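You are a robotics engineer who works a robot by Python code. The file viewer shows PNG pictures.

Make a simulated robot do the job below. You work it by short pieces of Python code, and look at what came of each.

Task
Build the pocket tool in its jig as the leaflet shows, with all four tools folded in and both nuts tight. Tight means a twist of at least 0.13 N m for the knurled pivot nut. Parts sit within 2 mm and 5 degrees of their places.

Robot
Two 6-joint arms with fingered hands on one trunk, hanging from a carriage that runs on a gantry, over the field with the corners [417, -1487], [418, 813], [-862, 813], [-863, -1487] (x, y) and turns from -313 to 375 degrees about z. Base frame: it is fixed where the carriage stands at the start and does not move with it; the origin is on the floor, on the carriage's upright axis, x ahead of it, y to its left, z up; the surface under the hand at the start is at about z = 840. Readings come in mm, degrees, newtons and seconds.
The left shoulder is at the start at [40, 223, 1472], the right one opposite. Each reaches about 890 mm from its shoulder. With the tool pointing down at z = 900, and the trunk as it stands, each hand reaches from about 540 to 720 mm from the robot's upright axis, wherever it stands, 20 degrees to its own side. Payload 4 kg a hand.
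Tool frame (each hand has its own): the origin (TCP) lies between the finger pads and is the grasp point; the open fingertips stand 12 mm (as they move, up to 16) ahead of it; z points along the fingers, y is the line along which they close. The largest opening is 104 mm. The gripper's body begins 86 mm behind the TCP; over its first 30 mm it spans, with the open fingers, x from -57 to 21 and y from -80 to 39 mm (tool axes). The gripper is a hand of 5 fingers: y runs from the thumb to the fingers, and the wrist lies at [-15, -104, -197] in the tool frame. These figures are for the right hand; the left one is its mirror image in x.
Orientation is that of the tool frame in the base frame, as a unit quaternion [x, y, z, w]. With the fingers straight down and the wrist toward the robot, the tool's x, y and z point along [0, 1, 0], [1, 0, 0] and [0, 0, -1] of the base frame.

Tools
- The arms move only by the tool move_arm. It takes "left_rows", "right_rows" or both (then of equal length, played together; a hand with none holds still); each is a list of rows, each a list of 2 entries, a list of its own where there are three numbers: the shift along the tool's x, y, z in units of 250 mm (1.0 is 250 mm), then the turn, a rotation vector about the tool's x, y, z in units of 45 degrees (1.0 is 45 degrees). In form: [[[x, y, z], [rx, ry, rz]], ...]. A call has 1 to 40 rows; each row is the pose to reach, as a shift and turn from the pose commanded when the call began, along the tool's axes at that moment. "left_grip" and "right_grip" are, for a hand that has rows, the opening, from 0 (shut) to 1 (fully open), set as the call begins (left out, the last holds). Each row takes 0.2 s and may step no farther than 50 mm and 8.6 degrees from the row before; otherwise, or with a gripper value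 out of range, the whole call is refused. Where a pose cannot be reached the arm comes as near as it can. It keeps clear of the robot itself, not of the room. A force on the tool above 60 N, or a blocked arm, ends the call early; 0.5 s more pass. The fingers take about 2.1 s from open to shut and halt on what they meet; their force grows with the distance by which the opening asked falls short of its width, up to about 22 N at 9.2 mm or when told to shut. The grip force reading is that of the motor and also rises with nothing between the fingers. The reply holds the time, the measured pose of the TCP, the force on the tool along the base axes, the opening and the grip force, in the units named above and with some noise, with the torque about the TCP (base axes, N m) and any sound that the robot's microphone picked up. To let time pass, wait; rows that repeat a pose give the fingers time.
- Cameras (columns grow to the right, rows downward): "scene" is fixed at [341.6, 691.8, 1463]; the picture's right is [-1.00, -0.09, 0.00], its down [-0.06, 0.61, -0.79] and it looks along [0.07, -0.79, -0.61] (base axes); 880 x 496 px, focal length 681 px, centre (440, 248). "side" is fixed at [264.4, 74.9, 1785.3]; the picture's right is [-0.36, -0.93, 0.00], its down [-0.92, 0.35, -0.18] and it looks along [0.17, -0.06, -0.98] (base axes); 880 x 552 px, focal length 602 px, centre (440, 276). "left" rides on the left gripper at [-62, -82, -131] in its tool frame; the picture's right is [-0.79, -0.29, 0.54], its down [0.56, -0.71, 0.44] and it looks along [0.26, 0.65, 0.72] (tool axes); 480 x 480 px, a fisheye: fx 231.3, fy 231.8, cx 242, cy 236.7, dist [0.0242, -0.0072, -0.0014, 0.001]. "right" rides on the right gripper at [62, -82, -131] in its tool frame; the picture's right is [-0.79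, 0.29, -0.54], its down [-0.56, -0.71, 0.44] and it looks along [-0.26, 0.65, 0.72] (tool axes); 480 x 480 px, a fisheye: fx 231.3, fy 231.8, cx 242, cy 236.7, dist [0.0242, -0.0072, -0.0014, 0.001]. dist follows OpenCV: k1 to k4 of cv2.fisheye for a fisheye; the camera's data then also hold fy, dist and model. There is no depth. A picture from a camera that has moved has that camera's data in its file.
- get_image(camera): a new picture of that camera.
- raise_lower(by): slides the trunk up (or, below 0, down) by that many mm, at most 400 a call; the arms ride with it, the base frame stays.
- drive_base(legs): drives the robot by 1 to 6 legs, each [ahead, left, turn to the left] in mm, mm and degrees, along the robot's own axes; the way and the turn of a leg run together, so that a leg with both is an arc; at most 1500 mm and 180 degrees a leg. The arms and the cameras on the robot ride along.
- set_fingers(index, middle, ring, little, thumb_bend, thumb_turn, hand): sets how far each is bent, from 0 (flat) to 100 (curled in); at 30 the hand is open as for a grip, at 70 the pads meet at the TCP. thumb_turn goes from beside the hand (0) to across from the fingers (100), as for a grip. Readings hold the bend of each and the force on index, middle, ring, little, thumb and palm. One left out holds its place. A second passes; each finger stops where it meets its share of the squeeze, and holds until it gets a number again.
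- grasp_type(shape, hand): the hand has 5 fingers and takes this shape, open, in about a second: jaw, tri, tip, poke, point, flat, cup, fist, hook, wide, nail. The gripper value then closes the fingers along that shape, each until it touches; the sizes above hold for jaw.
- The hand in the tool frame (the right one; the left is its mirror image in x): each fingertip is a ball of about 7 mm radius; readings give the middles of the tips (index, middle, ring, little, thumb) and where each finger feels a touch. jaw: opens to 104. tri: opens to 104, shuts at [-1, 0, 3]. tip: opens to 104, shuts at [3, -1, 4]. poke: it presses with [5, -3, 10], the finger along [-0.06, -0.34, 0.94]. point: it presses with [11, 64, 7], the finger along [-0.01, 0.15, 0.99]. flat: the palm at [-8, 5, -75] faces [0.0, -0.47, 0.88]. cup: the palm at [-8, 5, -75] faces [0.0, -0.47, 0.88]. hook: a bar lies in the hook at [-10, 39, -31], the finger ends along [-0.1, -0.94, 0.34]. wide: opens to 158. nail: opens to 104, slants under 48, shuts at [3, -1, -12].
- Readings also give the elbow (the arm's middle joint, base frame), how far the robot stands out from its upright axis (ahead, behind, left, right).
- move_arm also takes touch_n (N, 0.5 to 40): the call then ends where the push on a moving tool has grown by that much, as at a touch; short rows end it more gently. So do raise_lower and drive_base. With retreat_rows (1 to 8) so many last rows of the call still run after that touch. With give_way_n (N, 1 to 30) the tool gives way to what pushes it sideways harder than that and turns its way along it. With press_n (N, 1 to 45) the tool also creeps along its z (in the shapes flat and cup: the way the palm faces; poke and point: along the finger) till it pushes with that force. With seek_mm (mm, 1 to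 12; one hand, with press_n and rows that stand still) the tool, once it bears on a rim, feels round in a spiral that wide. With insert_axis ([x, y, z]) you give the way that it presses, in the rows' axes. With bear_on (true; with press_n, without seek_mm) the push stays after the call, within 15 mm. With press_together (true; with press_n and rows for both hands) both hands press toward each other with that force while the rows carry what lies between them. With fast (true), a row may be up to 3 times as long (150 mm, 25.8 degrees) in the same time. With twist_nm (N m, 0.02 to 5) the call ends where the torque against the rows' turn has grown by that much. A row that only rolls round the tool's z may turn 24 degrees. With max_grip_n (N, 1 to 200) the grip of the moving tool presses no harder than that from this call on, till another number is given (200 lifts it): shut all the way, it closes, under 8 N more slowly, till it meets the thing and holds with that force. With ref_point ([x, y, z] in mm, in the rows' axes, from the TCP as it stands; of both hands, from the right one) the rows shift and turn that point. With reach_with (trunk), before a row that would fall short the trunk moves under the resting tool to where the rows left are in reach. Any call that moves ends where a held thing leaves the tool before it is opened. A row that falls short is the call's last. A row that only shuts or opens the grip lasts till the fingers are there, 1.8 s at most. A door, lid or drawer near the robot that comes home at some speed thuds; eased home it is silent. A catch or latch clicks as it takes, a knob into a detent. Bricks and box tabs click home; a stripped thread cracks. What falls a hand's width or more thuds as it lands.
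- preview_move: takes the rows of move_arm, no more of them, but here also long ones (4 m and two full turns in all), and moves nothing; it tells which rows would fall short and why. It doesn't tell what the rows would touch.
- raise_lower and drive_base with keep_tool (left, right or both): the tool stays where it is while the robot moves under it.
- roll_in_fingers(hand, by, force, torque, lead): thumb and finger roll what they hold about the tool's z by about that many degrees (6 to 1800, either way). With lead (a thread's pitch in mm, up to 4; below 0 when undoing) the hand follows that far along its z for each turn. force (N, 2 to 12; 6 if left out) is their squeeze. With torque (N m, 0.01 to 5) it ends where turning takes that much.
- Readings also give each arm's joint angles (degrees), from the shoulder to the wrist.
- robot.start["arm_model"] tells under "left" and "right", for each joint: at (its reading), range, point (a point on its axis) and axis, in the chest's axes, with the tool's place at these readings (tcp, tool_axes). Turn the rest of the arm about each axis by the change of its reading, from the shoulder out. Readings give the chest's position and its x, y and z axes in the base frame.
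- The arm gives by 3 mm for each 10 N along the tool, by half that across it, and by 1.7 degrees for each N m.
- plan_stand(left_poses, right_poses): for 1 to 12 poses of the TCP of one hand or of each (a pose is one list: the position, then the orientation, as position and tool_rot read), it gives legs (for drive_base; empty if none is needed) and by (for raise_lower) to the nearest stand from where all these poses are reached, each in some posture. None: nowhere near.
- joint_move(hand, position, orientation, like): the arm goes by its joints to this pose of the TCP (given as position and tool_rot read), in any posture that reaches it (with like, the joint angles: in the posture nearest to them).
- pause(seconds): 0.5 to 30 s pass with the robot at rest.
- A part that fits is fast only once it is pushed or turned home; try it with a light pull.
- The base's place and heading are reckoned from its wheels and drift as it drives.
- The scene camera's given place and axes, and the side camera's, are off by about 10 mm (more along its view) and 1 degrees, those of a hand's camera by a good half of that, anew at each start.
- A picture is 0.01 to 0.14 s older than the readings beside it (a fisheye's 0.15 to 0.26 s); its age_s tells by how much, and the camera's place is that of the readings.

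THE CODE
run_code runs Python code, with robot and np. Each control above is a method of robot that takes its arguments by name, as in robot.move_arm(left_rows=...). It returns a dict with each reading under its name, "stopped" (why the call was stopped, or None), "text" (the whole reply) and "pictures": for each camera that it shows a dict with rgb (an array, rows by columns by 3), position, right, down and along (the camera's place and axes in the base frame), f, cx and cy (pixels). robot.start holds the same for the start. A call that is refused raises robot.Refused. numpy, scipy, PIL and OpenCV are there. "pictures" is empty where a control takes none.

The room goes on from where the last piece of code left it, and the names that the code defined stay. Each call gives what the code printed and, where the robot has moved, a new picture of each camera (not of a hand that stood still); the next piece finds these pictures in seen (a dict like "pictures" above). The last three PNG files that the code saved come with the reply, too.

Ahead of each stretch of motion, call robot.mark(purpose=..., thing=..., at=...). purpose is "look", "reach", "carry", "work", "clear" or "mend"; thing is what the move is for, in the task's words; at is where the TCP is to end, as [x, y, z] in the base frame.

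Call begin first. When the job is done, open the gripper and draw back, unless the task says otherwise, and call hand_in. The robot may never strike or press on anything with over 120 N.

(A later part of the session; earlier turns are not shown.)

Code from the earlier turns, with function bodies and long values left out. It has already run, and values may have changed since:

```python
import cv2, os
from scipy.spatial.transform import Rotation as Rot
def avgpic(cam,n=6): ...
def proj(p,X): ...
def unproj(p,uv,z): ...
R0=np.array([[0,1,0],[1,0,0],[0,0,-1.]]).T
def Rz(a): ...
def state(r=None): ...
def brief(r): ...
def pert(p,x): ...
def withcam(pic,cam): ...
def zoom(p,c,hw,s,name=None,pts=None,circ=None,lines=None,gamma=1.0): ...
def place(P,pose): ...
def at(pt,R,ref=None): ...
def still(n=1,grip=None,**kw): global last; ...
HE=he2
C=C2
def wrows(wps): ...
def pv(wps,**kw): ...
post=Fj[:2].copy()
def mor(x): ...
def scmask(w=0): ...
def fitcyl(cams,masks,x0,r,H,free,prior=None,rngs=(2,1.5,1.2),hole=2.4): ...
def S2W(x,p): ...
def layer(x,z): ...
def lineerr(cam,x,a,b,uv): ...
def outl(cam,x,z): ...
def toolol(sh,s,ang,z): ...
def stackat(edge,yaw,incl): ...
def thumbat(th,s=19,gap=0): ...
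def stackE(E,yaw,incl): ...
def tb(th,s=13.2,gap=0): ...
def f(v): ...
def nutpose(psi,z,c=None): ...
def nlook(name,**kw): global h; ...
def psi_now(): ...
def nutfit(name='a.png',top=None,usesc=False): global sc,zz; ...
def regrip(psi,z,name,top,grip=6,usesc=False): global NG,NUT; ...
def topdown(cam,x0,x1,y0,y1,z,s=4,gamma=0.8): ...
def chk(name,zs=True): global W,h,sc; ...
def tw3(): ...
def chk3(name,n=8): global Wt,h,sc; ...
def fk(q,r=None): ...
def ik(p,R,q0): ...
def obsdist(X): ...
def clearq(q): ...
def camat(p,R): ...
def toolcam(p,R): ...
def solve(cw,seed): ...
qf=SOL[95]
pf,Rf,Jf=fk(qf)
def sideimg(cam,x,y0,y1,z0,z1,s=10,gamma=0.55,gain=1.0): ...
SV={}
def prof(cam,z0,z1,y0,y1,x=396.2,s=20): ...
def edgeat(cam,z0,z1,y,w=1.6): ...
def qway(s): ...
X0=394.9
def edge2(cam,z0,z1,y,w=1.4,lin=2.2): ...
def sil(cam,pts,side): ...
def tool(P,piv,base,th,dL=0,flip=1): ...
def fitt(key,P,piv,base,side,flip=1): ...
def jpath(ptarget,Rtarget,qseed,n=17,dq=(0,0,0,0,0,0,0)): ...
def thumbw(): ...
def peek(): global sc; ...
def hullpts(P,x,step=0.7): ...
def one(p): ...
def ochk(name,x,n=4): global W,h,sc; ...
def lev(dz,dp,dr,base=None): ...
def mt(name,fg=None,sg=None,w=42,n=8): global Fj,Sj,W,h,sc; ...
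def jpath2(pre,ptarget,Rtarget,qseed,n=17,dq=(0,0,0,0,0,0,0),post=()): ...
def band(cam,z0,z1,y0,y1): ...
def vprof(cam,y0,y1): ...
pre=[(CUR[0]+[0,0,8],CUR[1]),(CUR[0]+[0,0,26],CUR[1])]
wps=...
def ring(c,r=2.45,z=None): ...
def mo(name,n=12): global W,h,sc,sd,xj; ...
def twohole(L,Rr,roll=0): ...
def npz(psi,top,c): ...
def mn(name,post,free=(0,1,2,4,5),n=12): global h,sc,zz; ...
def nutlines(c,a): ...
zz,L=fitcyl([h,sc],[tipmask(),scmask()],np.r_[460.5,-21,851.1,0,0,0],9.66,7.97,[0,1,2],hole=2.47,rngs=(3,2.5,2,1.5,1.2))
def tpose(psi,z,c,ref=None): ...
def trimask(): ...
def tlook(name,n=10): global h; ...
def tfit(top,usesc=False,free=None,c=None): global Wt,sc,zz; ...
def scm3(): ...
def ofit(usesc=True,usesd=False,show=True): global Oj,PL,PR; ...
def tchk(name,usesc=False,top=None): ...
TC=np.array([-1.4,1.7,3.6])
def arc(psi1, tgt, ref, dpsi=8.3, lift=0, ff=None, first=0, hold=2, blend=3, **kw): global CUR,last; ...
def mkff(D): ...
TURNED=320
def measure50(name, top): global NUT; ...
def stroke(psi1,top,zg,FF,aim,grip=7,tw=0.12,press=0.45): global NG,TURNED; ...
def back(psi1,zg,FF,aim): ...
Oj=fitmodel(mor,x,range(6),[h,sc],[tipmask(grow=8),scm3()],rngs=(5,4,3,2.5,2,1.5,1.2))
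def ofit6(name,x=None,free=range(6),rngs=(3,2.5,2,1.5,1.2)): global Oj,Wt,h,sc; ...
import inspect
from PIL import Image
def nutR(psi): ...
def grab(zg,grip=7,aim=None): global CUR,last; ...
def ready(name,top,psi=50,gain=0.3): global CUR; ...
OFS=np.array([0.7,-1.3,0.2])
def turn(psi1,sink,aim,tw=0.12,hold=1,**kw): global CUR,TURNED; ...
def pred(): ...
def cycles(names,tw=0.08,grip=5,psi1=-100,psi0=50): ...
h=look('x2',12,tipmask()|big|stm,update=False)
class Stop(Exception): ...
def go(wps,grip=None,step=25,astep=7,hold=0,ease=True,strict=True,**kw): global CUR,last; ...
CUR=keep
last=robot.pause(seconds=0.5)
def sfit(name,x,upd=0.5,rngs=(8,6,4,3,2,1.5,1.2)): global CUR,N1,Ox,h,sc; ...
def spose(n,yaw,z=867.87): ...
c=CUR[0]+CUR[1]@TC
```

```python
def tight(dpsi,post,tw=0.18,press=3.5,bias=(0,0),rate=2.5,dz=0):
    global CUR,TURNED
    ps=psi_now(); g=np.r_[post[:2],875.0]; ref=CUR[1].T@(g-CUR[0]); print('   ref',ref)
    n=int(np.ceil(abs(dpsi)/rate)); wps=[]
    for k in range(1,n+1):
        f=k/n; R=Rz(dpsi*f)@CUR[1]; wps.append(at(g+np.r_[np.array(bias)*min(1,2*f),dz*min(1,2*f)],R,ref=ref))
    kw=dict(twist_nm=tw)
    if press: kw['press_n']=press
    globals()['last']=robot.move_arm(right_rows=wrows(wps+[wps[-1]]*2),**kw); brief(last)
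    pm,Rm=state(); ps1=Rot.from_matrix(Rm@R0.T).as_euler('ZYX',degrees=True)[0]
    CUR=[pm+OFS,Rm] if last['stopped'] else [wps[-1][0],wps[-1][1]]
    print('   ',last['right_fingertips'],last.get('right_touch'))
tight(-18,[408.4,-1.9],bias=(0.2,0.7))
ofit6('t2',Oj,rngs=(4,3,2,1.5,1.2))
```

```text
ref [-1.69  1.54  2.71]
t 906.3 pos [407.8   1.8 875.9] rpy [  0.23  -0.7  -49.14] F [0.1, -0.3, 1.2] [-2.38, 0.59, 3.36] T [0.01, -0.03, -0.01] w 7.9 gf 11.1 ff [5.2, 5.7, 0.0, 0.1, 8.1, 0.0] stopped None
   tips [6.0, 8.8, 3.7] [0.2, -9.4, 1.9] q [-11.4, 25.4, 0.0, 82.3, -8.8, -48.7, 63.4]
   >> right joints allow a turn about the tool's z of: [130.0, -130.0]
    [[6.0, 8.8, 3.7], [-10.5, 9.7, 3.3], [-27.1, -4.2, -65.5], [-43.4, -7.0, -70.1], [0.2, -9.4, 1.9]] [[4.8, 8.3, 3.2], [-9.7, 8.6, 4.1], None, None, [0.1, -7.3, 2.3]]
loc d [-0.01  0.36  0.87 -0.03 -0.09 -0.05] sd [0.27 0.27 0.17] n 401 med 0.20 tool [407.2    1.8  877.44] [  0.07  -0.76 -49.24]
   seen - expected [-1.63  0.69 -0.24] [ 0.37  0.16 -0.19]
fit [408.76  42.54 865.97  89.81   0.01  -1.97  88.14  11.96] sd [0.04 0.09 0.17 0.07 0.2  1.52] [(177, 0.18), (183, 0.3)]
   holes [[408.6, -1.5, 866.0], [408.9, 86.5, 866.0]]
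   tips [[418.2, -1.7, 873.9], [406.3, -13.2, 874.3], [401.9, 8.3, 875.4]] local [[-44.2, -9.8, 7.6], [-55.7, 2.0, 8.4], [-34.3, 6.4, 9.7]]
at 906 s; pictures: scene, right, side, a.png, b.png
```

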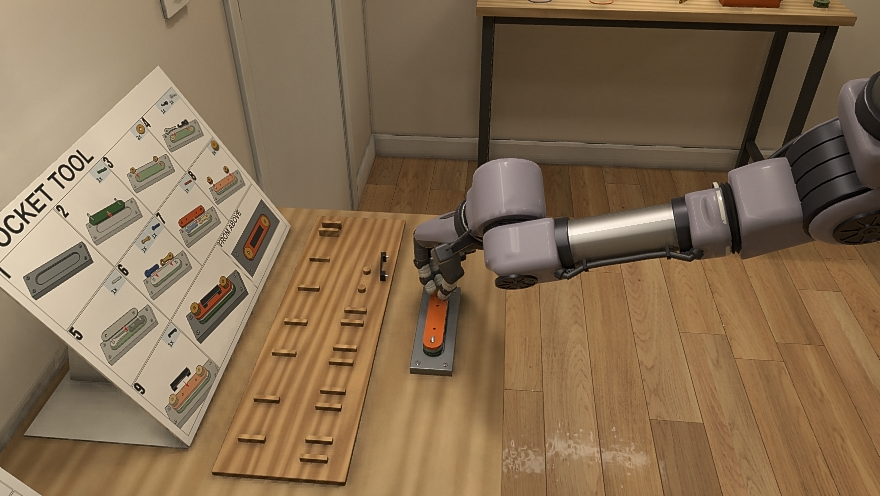

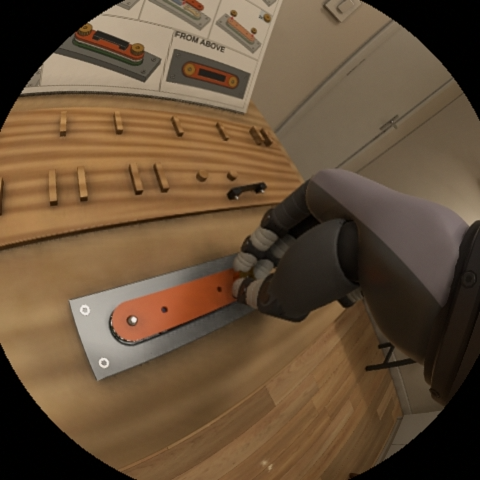

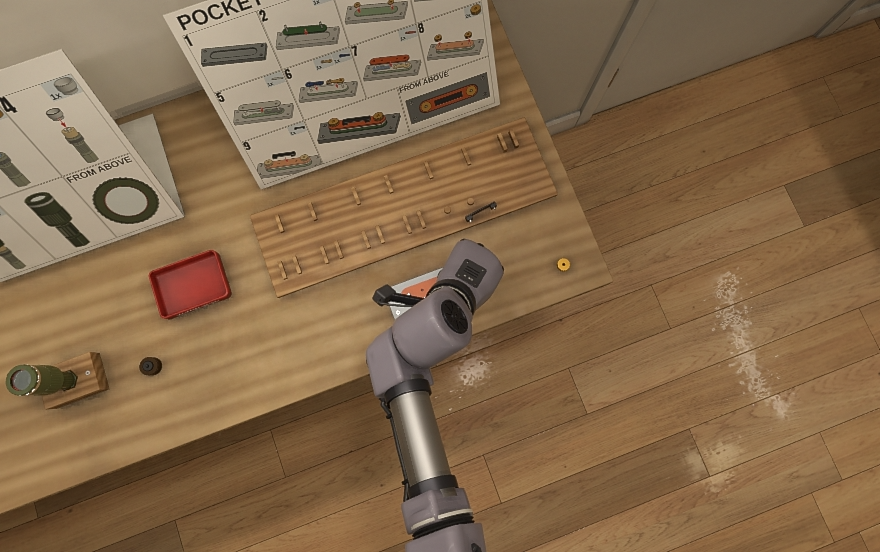

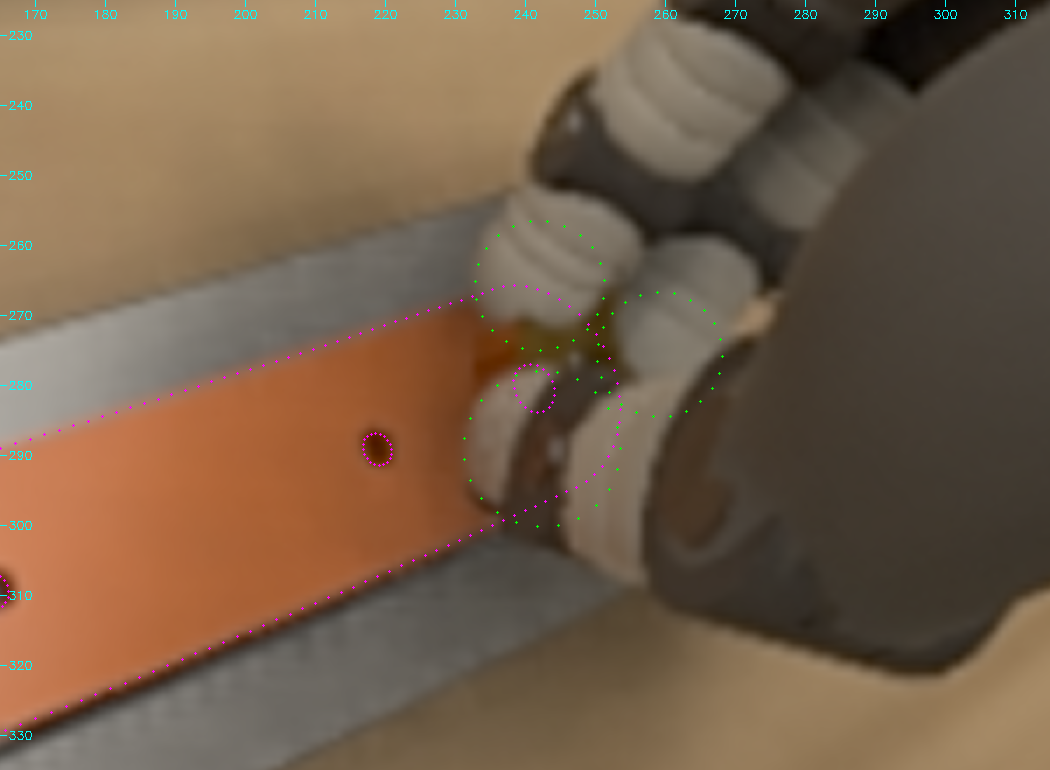

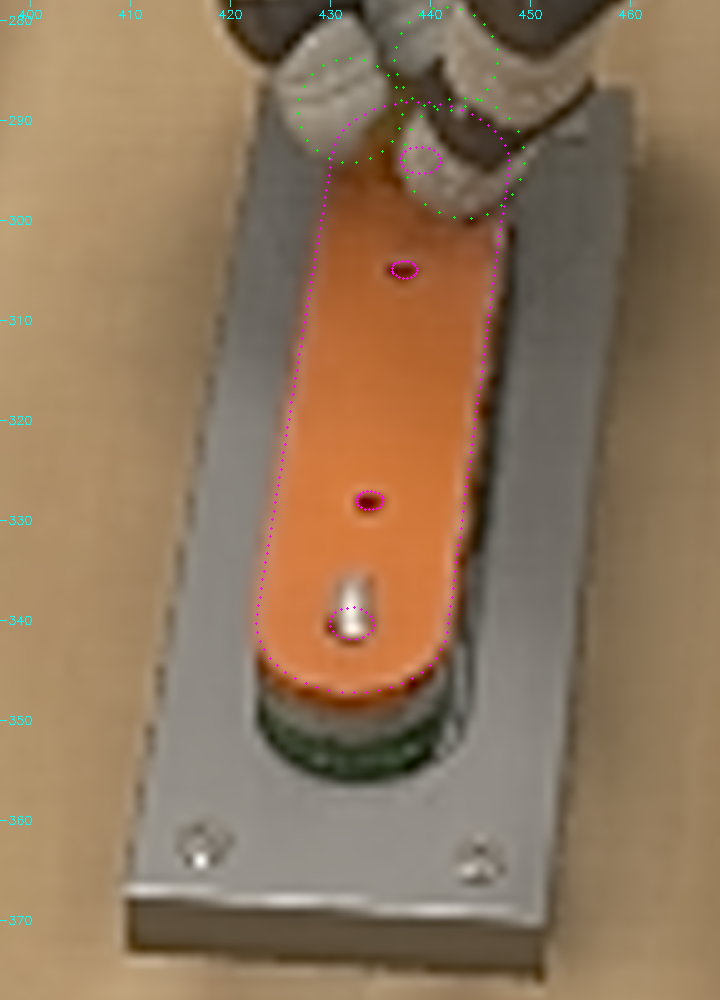

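```python
robot.mark(purpose="work",thing="knurled pivot nut on the right post, new grip",at=[406.5,-0.5,881])
c=CUR[0]+CUR[1]@TC; print(c)
arc(2,[408.0,-1.6,878.0],TC,lift=1.5,first=2,right_grip=30/104)
print(last['stopped'])
ofit6('t3',spose([408,-1.5],90,865.0),rngs=(3,2,1.5,1.2))
Pn=place(np.array([[-44,0]]),Oj)[0]
tfit(875.6,usesc=True,c=Pn)
print('nut top above orange',zz[2]-Pn[2])
```

```text
[407.29  -0.43 873.86]
t 909.9 pos [406.6   0.8 879.8] rpy [ 0.14 -1.3   1.94] F [0.7, 0.0, -0.7] [-0.1, 0.06, -0.17] T [-0.01, 0.01, 0.01] w 30.5 gf 0.1 ff [0.1, 0.0, 0.0, 0.1, 0.0, 0.1] stopped None
   tips [6.7, 21.9, 4.6] [0.3, -22.9, 3.1] q [-15.2, 39.7, 0.0, 84.1, 48.6, -32.4, -11.5]
   >> right joints allow a turn about the tool's z of: [180.0, -80.0]
None
loc d [ 0.98 -0.01 -0.23 -0.02 -0.04  0.12] sd [0.46 0.28 0.33] n 422 med 0.16 tool [407.13  -1.41 880.56] [-0.14 -1.24  1.93]
   seen - expected [ 0.94 -1.14 -1.01] [-0.13 -0.24 -0.07]
fit [409.    41.7  864.85  89.99   0.09  -0.29  88.14  11.96] sd [0.06 0.06 0.1  0.1  0.16 0.28] [(204, 0.1), (196, 0.17)]
   holes [[409.0, -2.3, 864.8], [409.0, 85.7, 864.9]]
   tips [[429.9, 6.1, 876.4], [432.0, -10.8, 876.9], [385.3, -1.9, 877.0]] local [[-35.6, -20.9, 11.5], [-52.5, -23.1, 12.0], [-43.5, 23.6, 12.3]]
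cyl [408.45  -1.94 876.5    0.     0.     0.     9.66   7.97   2.47] sd [0.1  0.1  0.15] [(108, 0.14), (119, 0.18)]
   tips-nut [[21.4, 8.0, -0.1], [23.6, -8.8, 0.4], [-23.2, 0.1, 0.5]] nut in tool [-0.57  1.22  4.09]
nut top above orange 11.711195979964486
at 910 s; pictures: scene, right, side, a.png, b.png
```

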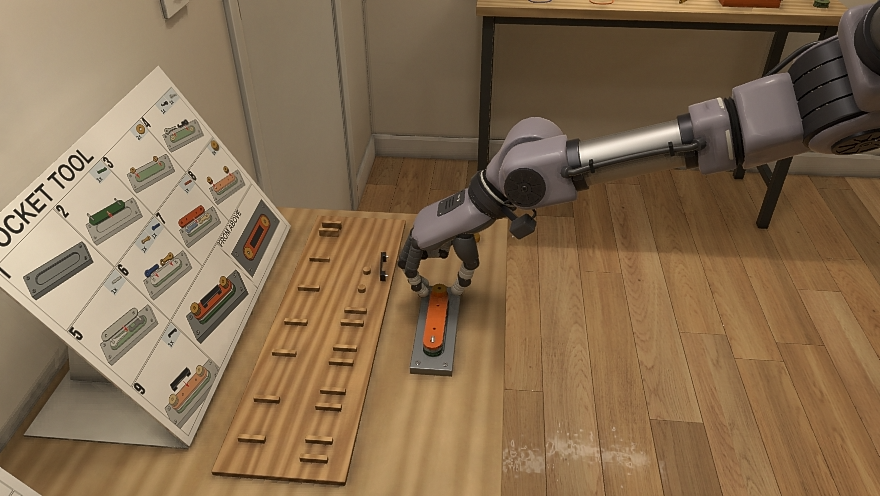

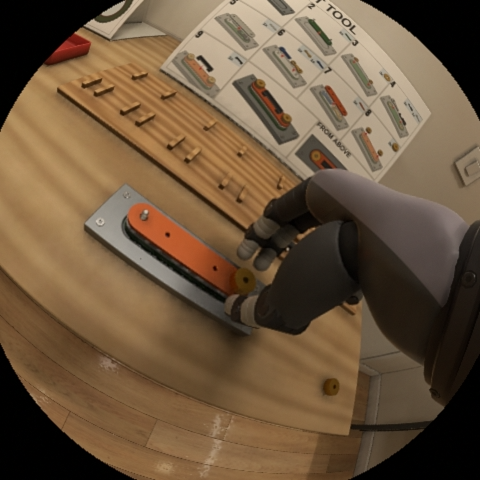

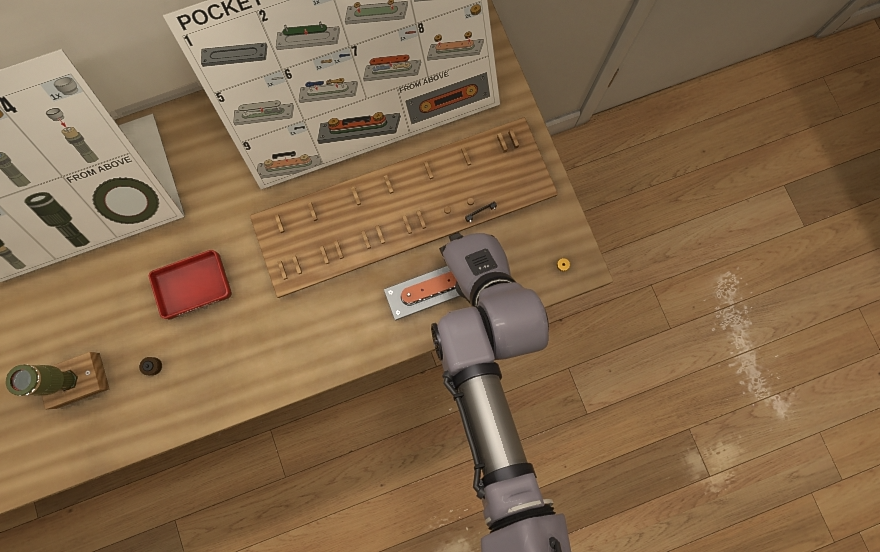

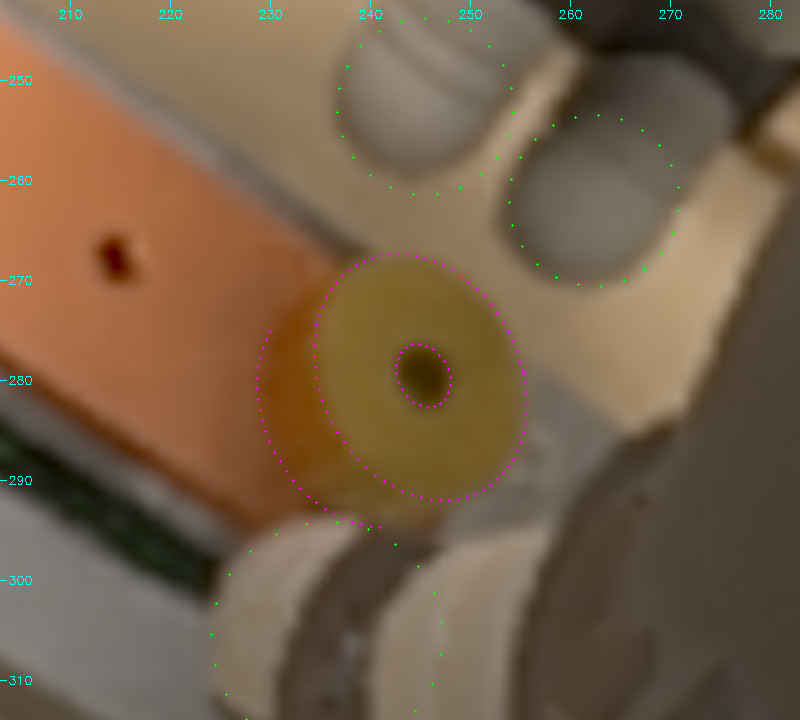

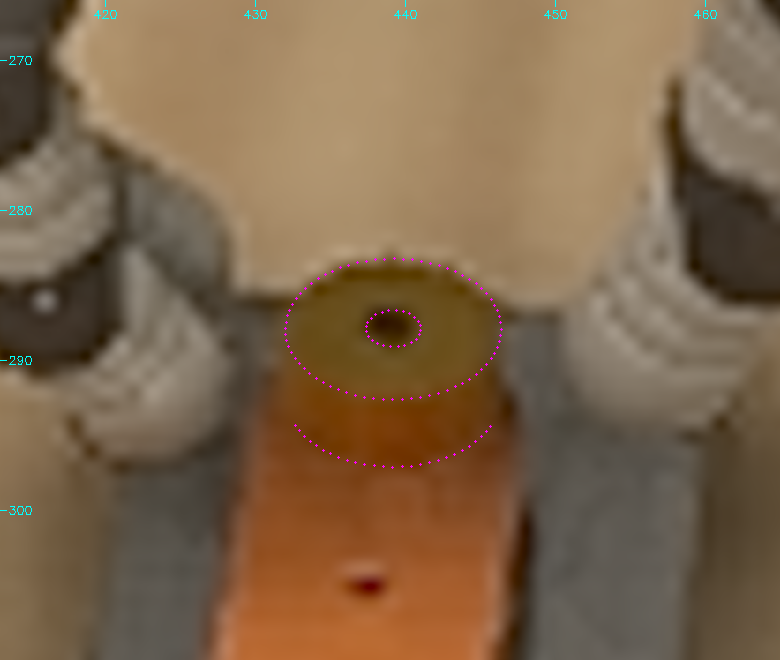

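```python
print([(p.round(1).tolist()) for p,R in pre],[(np.round(p,1).tolist()) for p,R in post])
print(SV['f']['position'])
pre=[(CUR[0]+[0,0,dz],CUR[1]) for dz in (8,24,48)]
wps=jpath2(pre,pf+[0,0,30],Rf,qf,n=17,dq=(-4,1,0,10,4,0,-4))
for p,R in wps: print(p.round(0), (p+R@np.array([62,-82,-131])).round(0))
pv=robot.preview_move(right_rows=wrows(wps)); print(pv['text'])
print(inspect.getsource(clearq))
```

```text
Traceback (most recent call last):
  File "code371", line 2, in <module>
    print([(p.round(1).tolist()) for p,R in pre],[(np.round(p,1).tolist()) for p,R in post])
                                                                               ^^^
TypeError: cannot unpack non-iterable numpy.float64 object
at 910 s; pictures: none, as the robot has not moved
```

```python
print(SV['f']['position'])
pre=[(CUR[0]+[0,0,dz],CUR[1]) for dz in (8,24,48)]
wps=jpath2(pre,pf+[0,0,30],Rf,qf,n=17,dq=(-4,1,0,10,4,0,-4))
for p,R in wps: print(p.round(0), (p+R@np.array([62,-82,-131])).round(0))
pv=robot.preview_move(right_rows=wrows(wps)); print(pv['text'])
```

```text
[294.43  95.05 859.3 ]
qa [-21.01  46.74   0.    93.6   45.67 -33.16   0.44] qb [-16.67  19.48   0.    65.19  33.24  61.89 -42.32] e 0.0 clear [39, 40, 43, 46, 52, 58, 64, 69, 73, 74, 73, 72, 69, 62, 50, 39, 34] steps [24.    5.95]
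[407.  -1. 889.] [ 320.   58. 1018.]
[407.  -1. 905.] [ 320.   58. 1034.]
[407.  -1. 929.] [ 320.   58. 1058.]
[416.   5. 930.] [ 319.   63. 1052.]
[427.  14. 933.] [ 317.   70. 1045.]
[437.  21. 938.] [ 315.   76. 1037.]
[446.  26. 944.] [ 315.   82. 1029.]
[453.  28. 950.] [ 314.   86. 1021.]
[459.  28. 957.] [ 314.   89. 1013.]
[462.  26. 963.] [ 314.   91. 1004.]
[463.  22. 969.] [314.  92. 994.]
[463.  16. 973.] [314.  91. 984.]
[460.  10. 977.] [314.  90. 973.]
[455.   4. 979.] [313.  89. 962.]
[448.  -2. 980.] [312.  88. 950.]
[440.  -7. 980.] [309.  87. 937.]
[430.  -9. 978.] [306.  87. 924.]
[420. -10. 977.] [302.  89. 912.]
[408.  -7. 975.] [297.  92. 899.]
[402.  -5. 973.] [295.  94. 893.]
every row is in reach
right fingertips at the last pose, as now bent (base frame): [[419.0, 6.0, 987.0], [412.0, -6.0, 997.0], [345.0, 11.0, 991.0], [332.0, 3.0, 998.0], [395.0, -13.0, 954.0]]
at 910 s; pictures: scene, side
```

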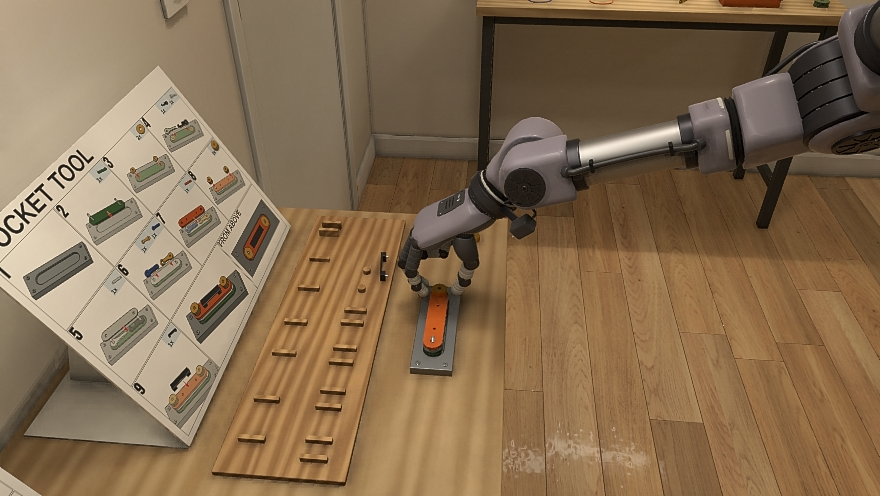

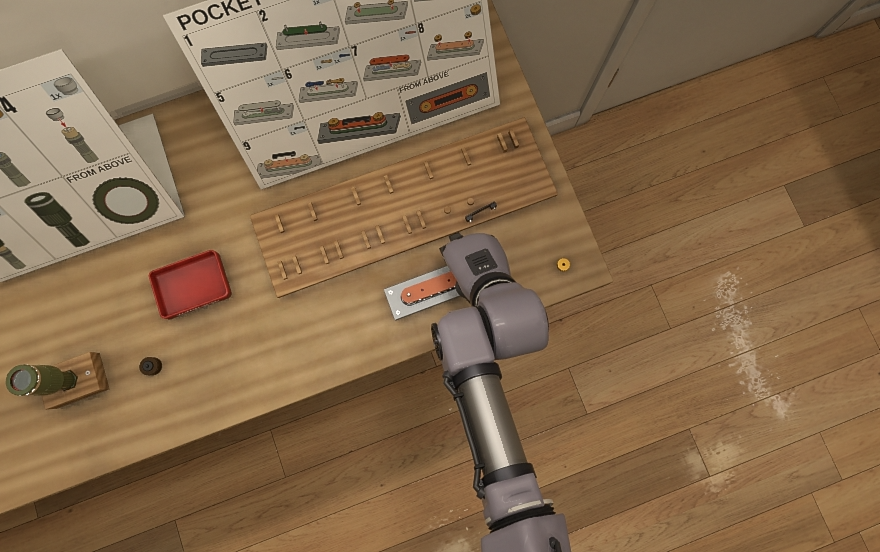

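```python
robot.mark(purpose="look",thing="the four folded tools and the gap under the nut",at=pf.round(0).tolist())
w2=wps+[(pf+[0,0,18],Rf),(pf+[0,0,9],Rf),(pf+[0,0,5.5],Rf)]
last=robot.move_arm(right_rows=wrows(w2+[w2[-1]]*2)); brief(last); assert not last['stopped']
CUR=[w2[-1][0],w2[-1][1]]
SV['g']=pert(avgpic('right',48),HE); print(SV['g']['position'])
im=np.vstack([sideimg(SV[k],X0,-15,110,843,882,s=9) for k in ('f','g')]); Image.fromarray(im).save('a.png')
```

```text
t 915.0 pos [402.9  -4.3 947.8] rpy [-73.45 -55.7   36.43] F [-0.5, -0.6, 1.0] [-0.89, -0.22, -0.08] T [0.02, -0.03, -0.03] w 30.5 gf 0.0 ff [0.1, 0.0, 0.0, 0.1, 0.0, 0.0] stopped None
   tips [6.7, 21.9, 4.6] [0.3, -22.9, 3.1] q [-11.3, 17.8, 0.0, 53.1, 28.7, 67.6, -37.9]
   >> right joints allow a turn about the tool's z of: [180.0, -70.0]
[294.21  95.22 862.7 ]
at 915 s; pictures: scene, right, side, a.png
```

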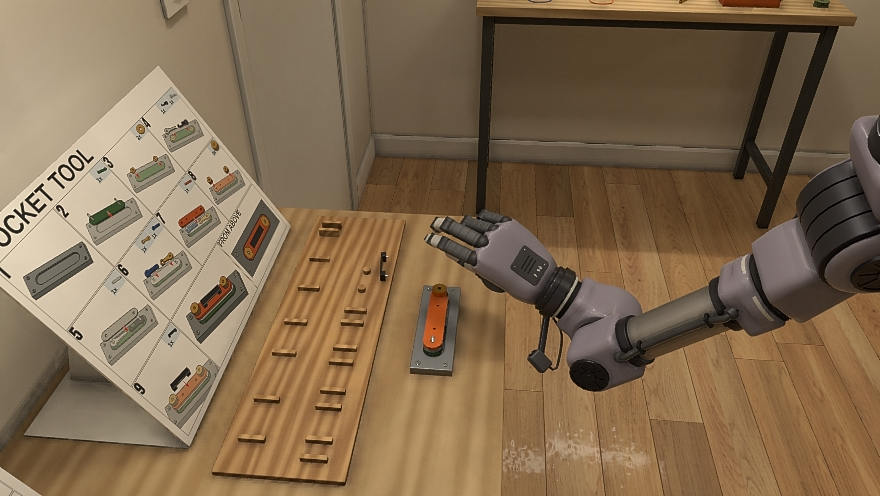

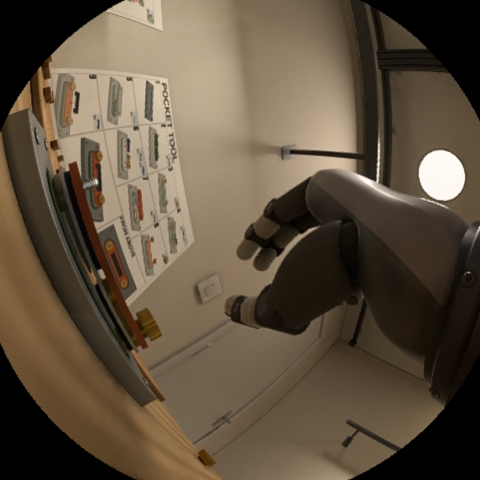

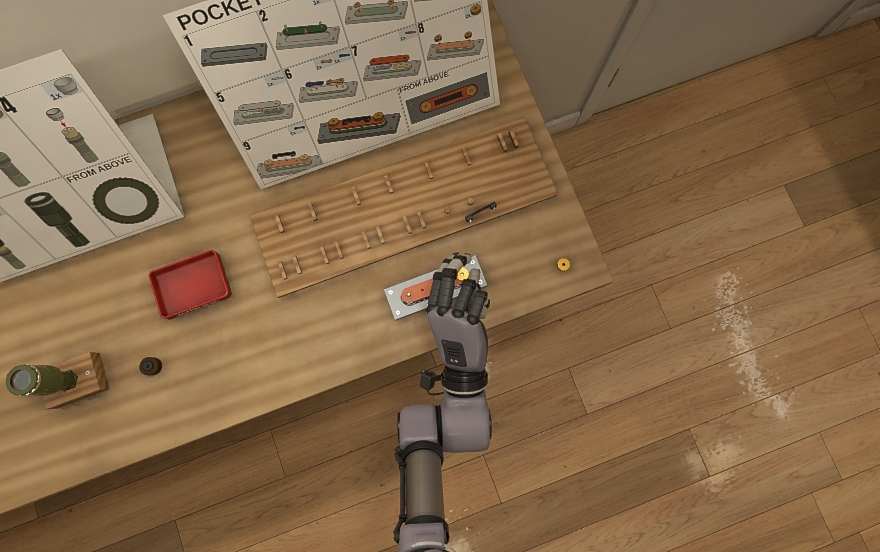

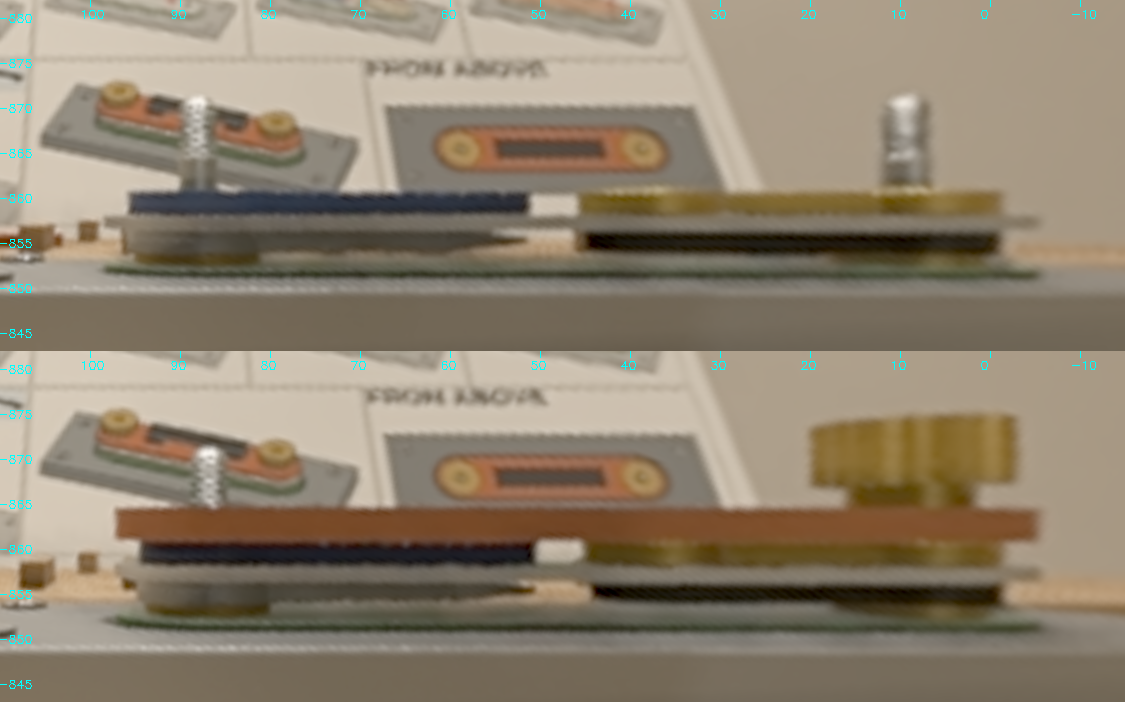

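```python
im=np.vstack([sideimg(SV[k],X0,32,62,849,868,s=24,gamma=0.5) for k in ('f','g')]); Image.fromarray(im).save('a.png')
Image.fromarray(sideimg(SV['g'],408.5,-20,16,858,880,s=26,gamma=0.5)).save('b.png')
for k,dz in (('f',0),('g',0)):
    c=SV[k]
    print(k,'file',edge2(c,858.9+dz,860.0+dz,51),'spanner',edge2(c,858.9+dz,860.0+dz,45.6),'opener',edge2(c,854.6,855.6,45),'driver',edge2(c,855.0,855.6,51.2),
      'liner',edge2(c,857.0,857.7,97.8 if k=='f' else 96.5),edge2(c,857.0,857.7,-5.5),'file head',edge2(c,858.9,860.0,95.5 if k=='f' else 94.4),'spanner head',edge2(c,858.9,860.0,-1.3),'opener head',edge2(c,854.6,855.6,-1.2))
```

```text
f file 50.97 spanner 45.96 opener 46.24 driver 51.36 liner 96.94 -5.57 file head 95.84 spanner head -1.47 opener head -1.52
g file 50.18 spanner 45.48 opener 44.62 driver 50.58 liner 97.17 -5.73 file head 94.64 spanner head -1.73 opener head -1.81
at 915 s; pictures: a.png, b.png
```

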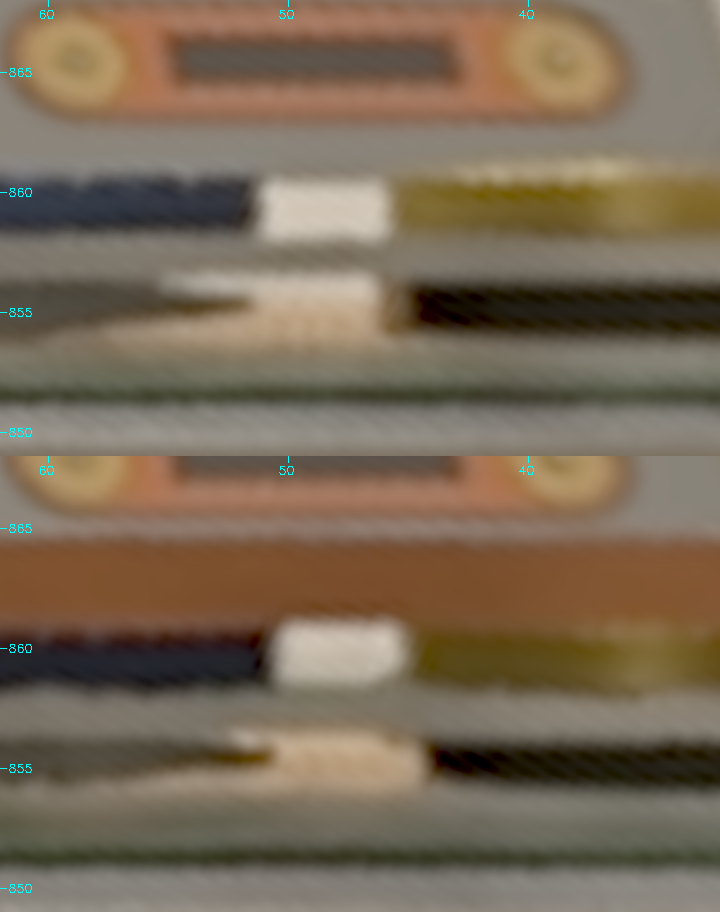

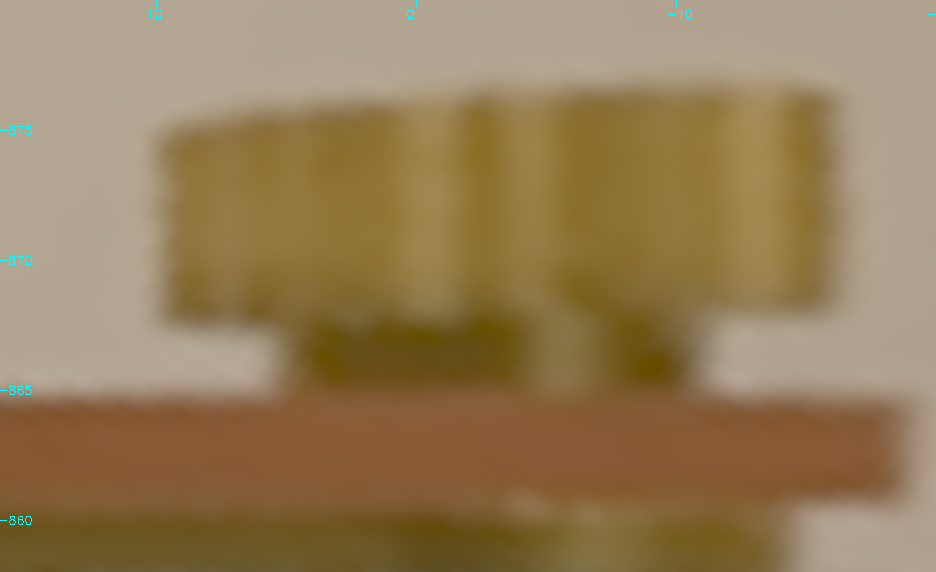

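```python
ims=[]
for k in ('x7','t1','t2'):
    c=C[k]; f=np.clip(c['f32'][250:305,222:275]/255.,0,1)**0.55*255
    im=cv2.resize(f.astype(np.uint8),None,fx=9,fy=9,interpolation=cv2.INTER_CUBIC).copy()
    post={'x7':(407.6,-1.5),'t1':(408.5,-1.9),'t2':(408.6,-1.5)}[k]
    th=np.linspace(0,2*np.pi,48)
    for r_,z_ in ((9.66,875.8),(2.5,875.8)):
        for u,v in proj(c,np.c_[post[0]+r_*np.cos(th),post[1]+r_*np.sin(th),np.full(48,z_)]):
            cv2.circle(im,(int((u-222+0.5)*9),int((v-250+0.5)*9)),1,(255,0,255),-1)
    ims.append(im)
Image.fromarray(np.hstack(ims)).save('a.png')
```

```text
at 915 s; pictures: a.png
```

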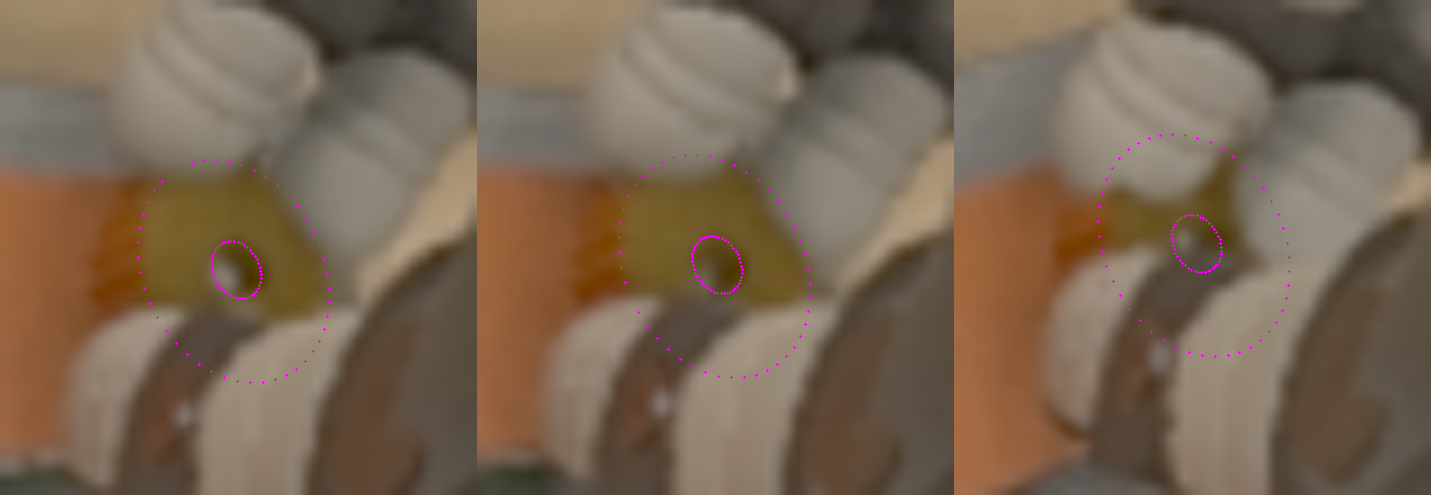

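```python
sc=withcam(avgpic('scene',16),C['scene']); print([k for k in C if 'side' in k])
sd=withcam(avgpic('side',16),C['side'])
zoom(sd,(563,264),(16,16),14,'a.png'); 
print(unproj(sd,(563.5,264.5),851.6))
z2,L=fitcyl([sd,C['t3']],[None,None],np.r_[371,-160.8,851.6,0,0,0],9.66,7.97,[0,1],hole=2.47,rngs=(3,2,1.5,1.2))
z3,L3=fitcyl([sd,C['t3']],[None,None],z2,9.66,7.97,[0,1,2],hole=2.47,rngs=(2,1.5,1.2))
zoom(sd,(563,264),(16,16),14,'a.png',lines=[L[0]]); zoom(C['t3'],(332,387),(16,16),14,'b.png',lines=[L[1]])
qc=np.array(last['right_joint angles']); 
for ps in (-20,-30,-45,-60):
    t=tpose(ps,848.5,z2[:2]); q,e=ik(t[0],t[1],np.array([-12,30,0,75,5,-40,40.])); print(ps,q,e)
```

```text
['side']
[ 369.89 -161.06  851.6 ]
cyl [ 370.69 -160.38  851.6     0.      0.      0.      9.66    7.97    2.47] sd [0.07 0.09] [(122, 0.27), (120, 0.25)]
cyl [ 370.97 -161.44  850.41    0.      0.      0.      9.66    7.97    2.47] sd [0.07 0.13 0.13] [(123, 0.11), (121, 0.12)]
-20 [ -3.15  44.47   0.    52.42  67.21 -24.51 -20.82] 3.979039320256561e-13
-30 [ -5.05  41.73   0.    54.98  44.54 -22.22   7.56] 3.410605131648481e-13
-45 [ -4.95  38.35   0.    54.73  17.23 -25.06  42.53] 1.7053025658242404e-13
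-60 [ -2.81  35.88   0.    53.6    2.39 -33.04  65.21] 1.5631940186722204e-12
at 915 s; pictures: a.png, b.png
```

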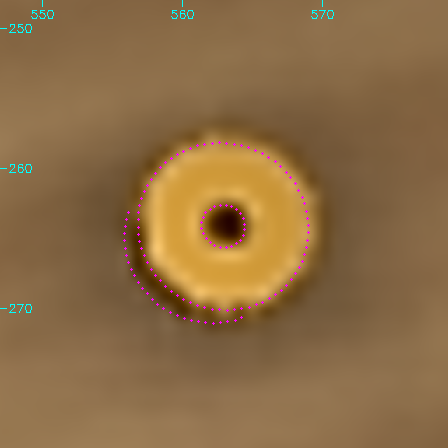

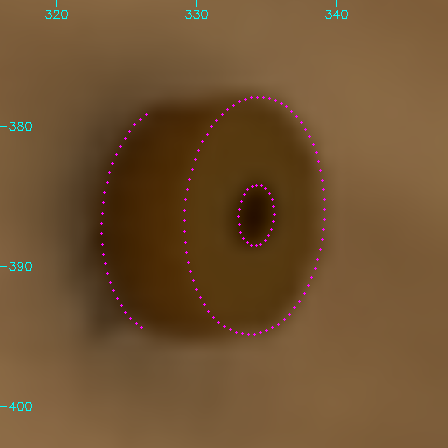

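```python
N2=np.array([370.8,-160.9,851.2])
pre=[(CUR[0]+[0,0,8],CUR[1]),(CUR[0]+[0,0,26],CUR[1])]
th=tpose(-30,915,N2)
post_=[tpose(-30,z,N2) for z in (897,880,870,867)]
wps=jpath2(pre,th[0],th[1],np.array([-10,44,0,68,40,-22,12.]),n=19,dq=(-4,1,0,10,4,0,-4),post=post_)
for p,R in wps: print(p.round(0), (p+R@np.array([62,-82,-131])).round(0))
pv=robot.preview_move(right_rows=wrows(wps)); print(pv['text'])
```

```text
qa [-16.87  19.75   0.    65.37  33.22  61.88 -42.39] qb [-17.9   50.75   0.    72.55  36.77 -25.92  29.3 ] e 0.0 clear [41, 49, 58, 58, 58, 57, 54, 51, 47, 44, 43, 45, 50, 47, 43, 43, 44, 48, 52] steps [22.47  6.3 ]
[402.  -5. 957.] [295.  94. 877.]
[402.  -5. 975.] [295.  94. 895.]
[408.  -9. 974.] [296.  89. 901.]
[416. -14. 973.] [297.  84. 910.]
[423. -18. 971.] [298.  79. 919.]
[430. -21. 969.] [299.  74. 929.]
[435. -23. 966.] [300.  70. 939.]
[439. -25. 962.] [300.  66. 948.]
[442. -28. 958.] [301.  61. 958.]
[443. -30. 953.] [301.  56. 967.]
[443. -34. 948.] [302.  50. 976.]
[441. -40. 942.] [303.  43. 984.]
[438. -47. 936.] [304.  35. 992.]
[433. -56. 930.] [ 306.   26. 1000.]
[427. -67. 925.] [ 308.   16. 1007.]
[419. -81. 920.] [ 311.    4. 1015.]
[410. -96. 917.] [ 314.   -9. 1022.]
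[ 400. -112.  915.] [ 318.  -23. 1029.]
[ 389. -130.  915.] [ 322.  -38. 1037.]
[ 376. -149.  917.] [ 326.  -55. 1044.]
[ 370. -159.  919.] [ 328.  -63. 1048.]
[ 370. -159.  901.] [ 328.  -63. 1030.]
[ 370. -159.  884.] [ 328.  -63. 1013.]
[ 370. -159.  874.] [ 328.  -63. 1003.]
[ 370. -159.  871.] [ 328.  -63. 1000.]
every row is in reach
right fingertips at the last pose, as now bent (base frame): [[393.0, -162.0, 867.0], [385.0, -177.0, 867.0], [350.0, -176.0, 926.0], [341.0, -189.0, 932.0], [350.0, -146.0, 867.0]]
at 915 s; pictures: scene, side
```

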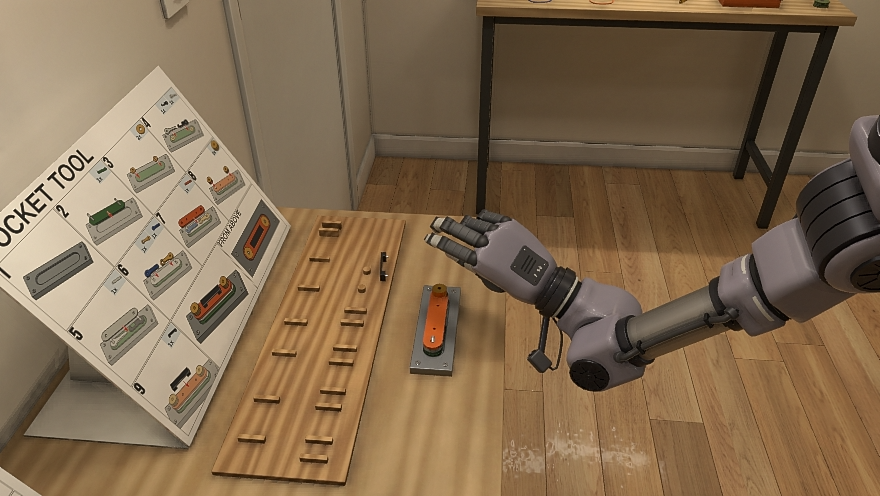

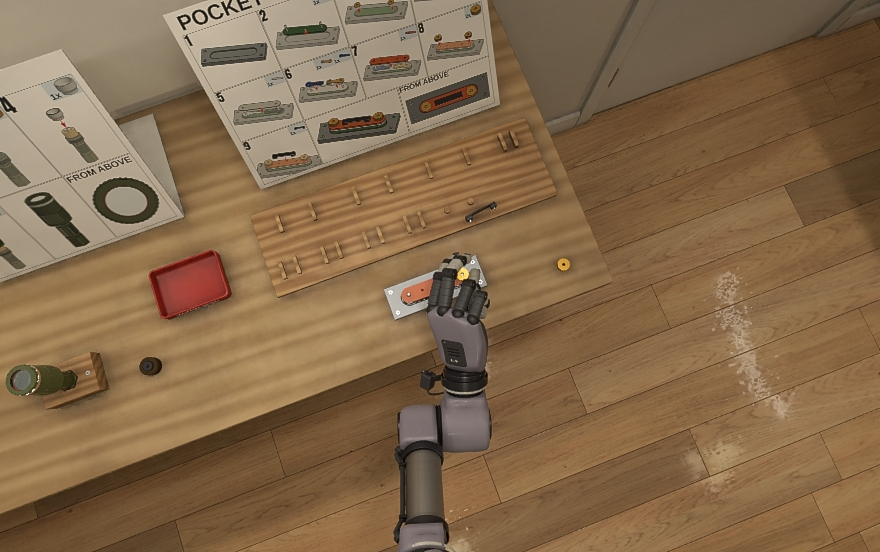

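```python
robot.mark(purpose="reach",thing="second knurled pivot nut",at=[370,-159,852])
last=robot.move_arm(right_rows=wrows(wps+[wps[-1]]*2)); brief(last); assert not last['stopped']
CUR=[wps[-1][0],wps[-1][1]]; E=[CUR[0].copy(),CUR[1].copy()]
tlook('p1'); print(CUR[0]-state()[0])
tfit(851.2,c=N2); print('centre',CUR[0]+CUR[1]@TC)
z3,L3=fitcyl([h,withcam(avgpic('scene',12),C['scene'])],[trimask(),None],zz,9.66,7.97,[0,1,2],hole=2.47,rngs=(2,1.5,1.2))
```

```text
t 920.5 pos [ 369.9 -156.5  869.9] rpy [  0.01  -0.67 -30.1 ] F [-0.4, 0.2, -0.6] [0.25, 0.12, 0.26] T [-0.01, -0.02, 0.01] w 30.5 gf 0.2 ff [0.0, 0.0, 0.1, 0.1, 0.1, 0.0] stopped None
   tips [6.7, 21.9, 4.6] [0.3, -22.9, 3.1] q [-8.9, 43.8, 0.0, 61.0, 40.7, -24.1, 15.2]
   >> right joints allow a turn about the tool's z of: [100.0, 0.0]
loc d [ 1.15 -0.74  1.2  -0.04  0.02  0.02] sd [0.38 0.3  0.32] n 306 med 0.17 tool [ 370.3  -158.23  870.51] [ -0.11  -0.55 -30.12]
   seen - expected [ 0.33  0.58 -0.06] [ 0.13  0.44 -0.12]
[ 0.4  -1.73  0.61]
cyl [ 370.77 -160.74  851.2     0.      0.      0.      9.66    7.97    2.47] sd [0.07 0.06] [(97, 0.12)]
   tips-nut [[22.7, -3.2, 14.9], [15.6, -18.6, 15.4], [-19.2, 13.7, 16.0]] nut in tool [-1.9   1.48 19.33]
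centre [ 371.1  -160.31  866.93]
cyl [ 370.71 -160.61  851.41    0.      0.      0.      9.66    7.97    2.47] sd [0.08 0.16 0.19] [(98, 0.13), (121, 0.13)]
at 921 s; pictures: scene, right, side, a.png
```

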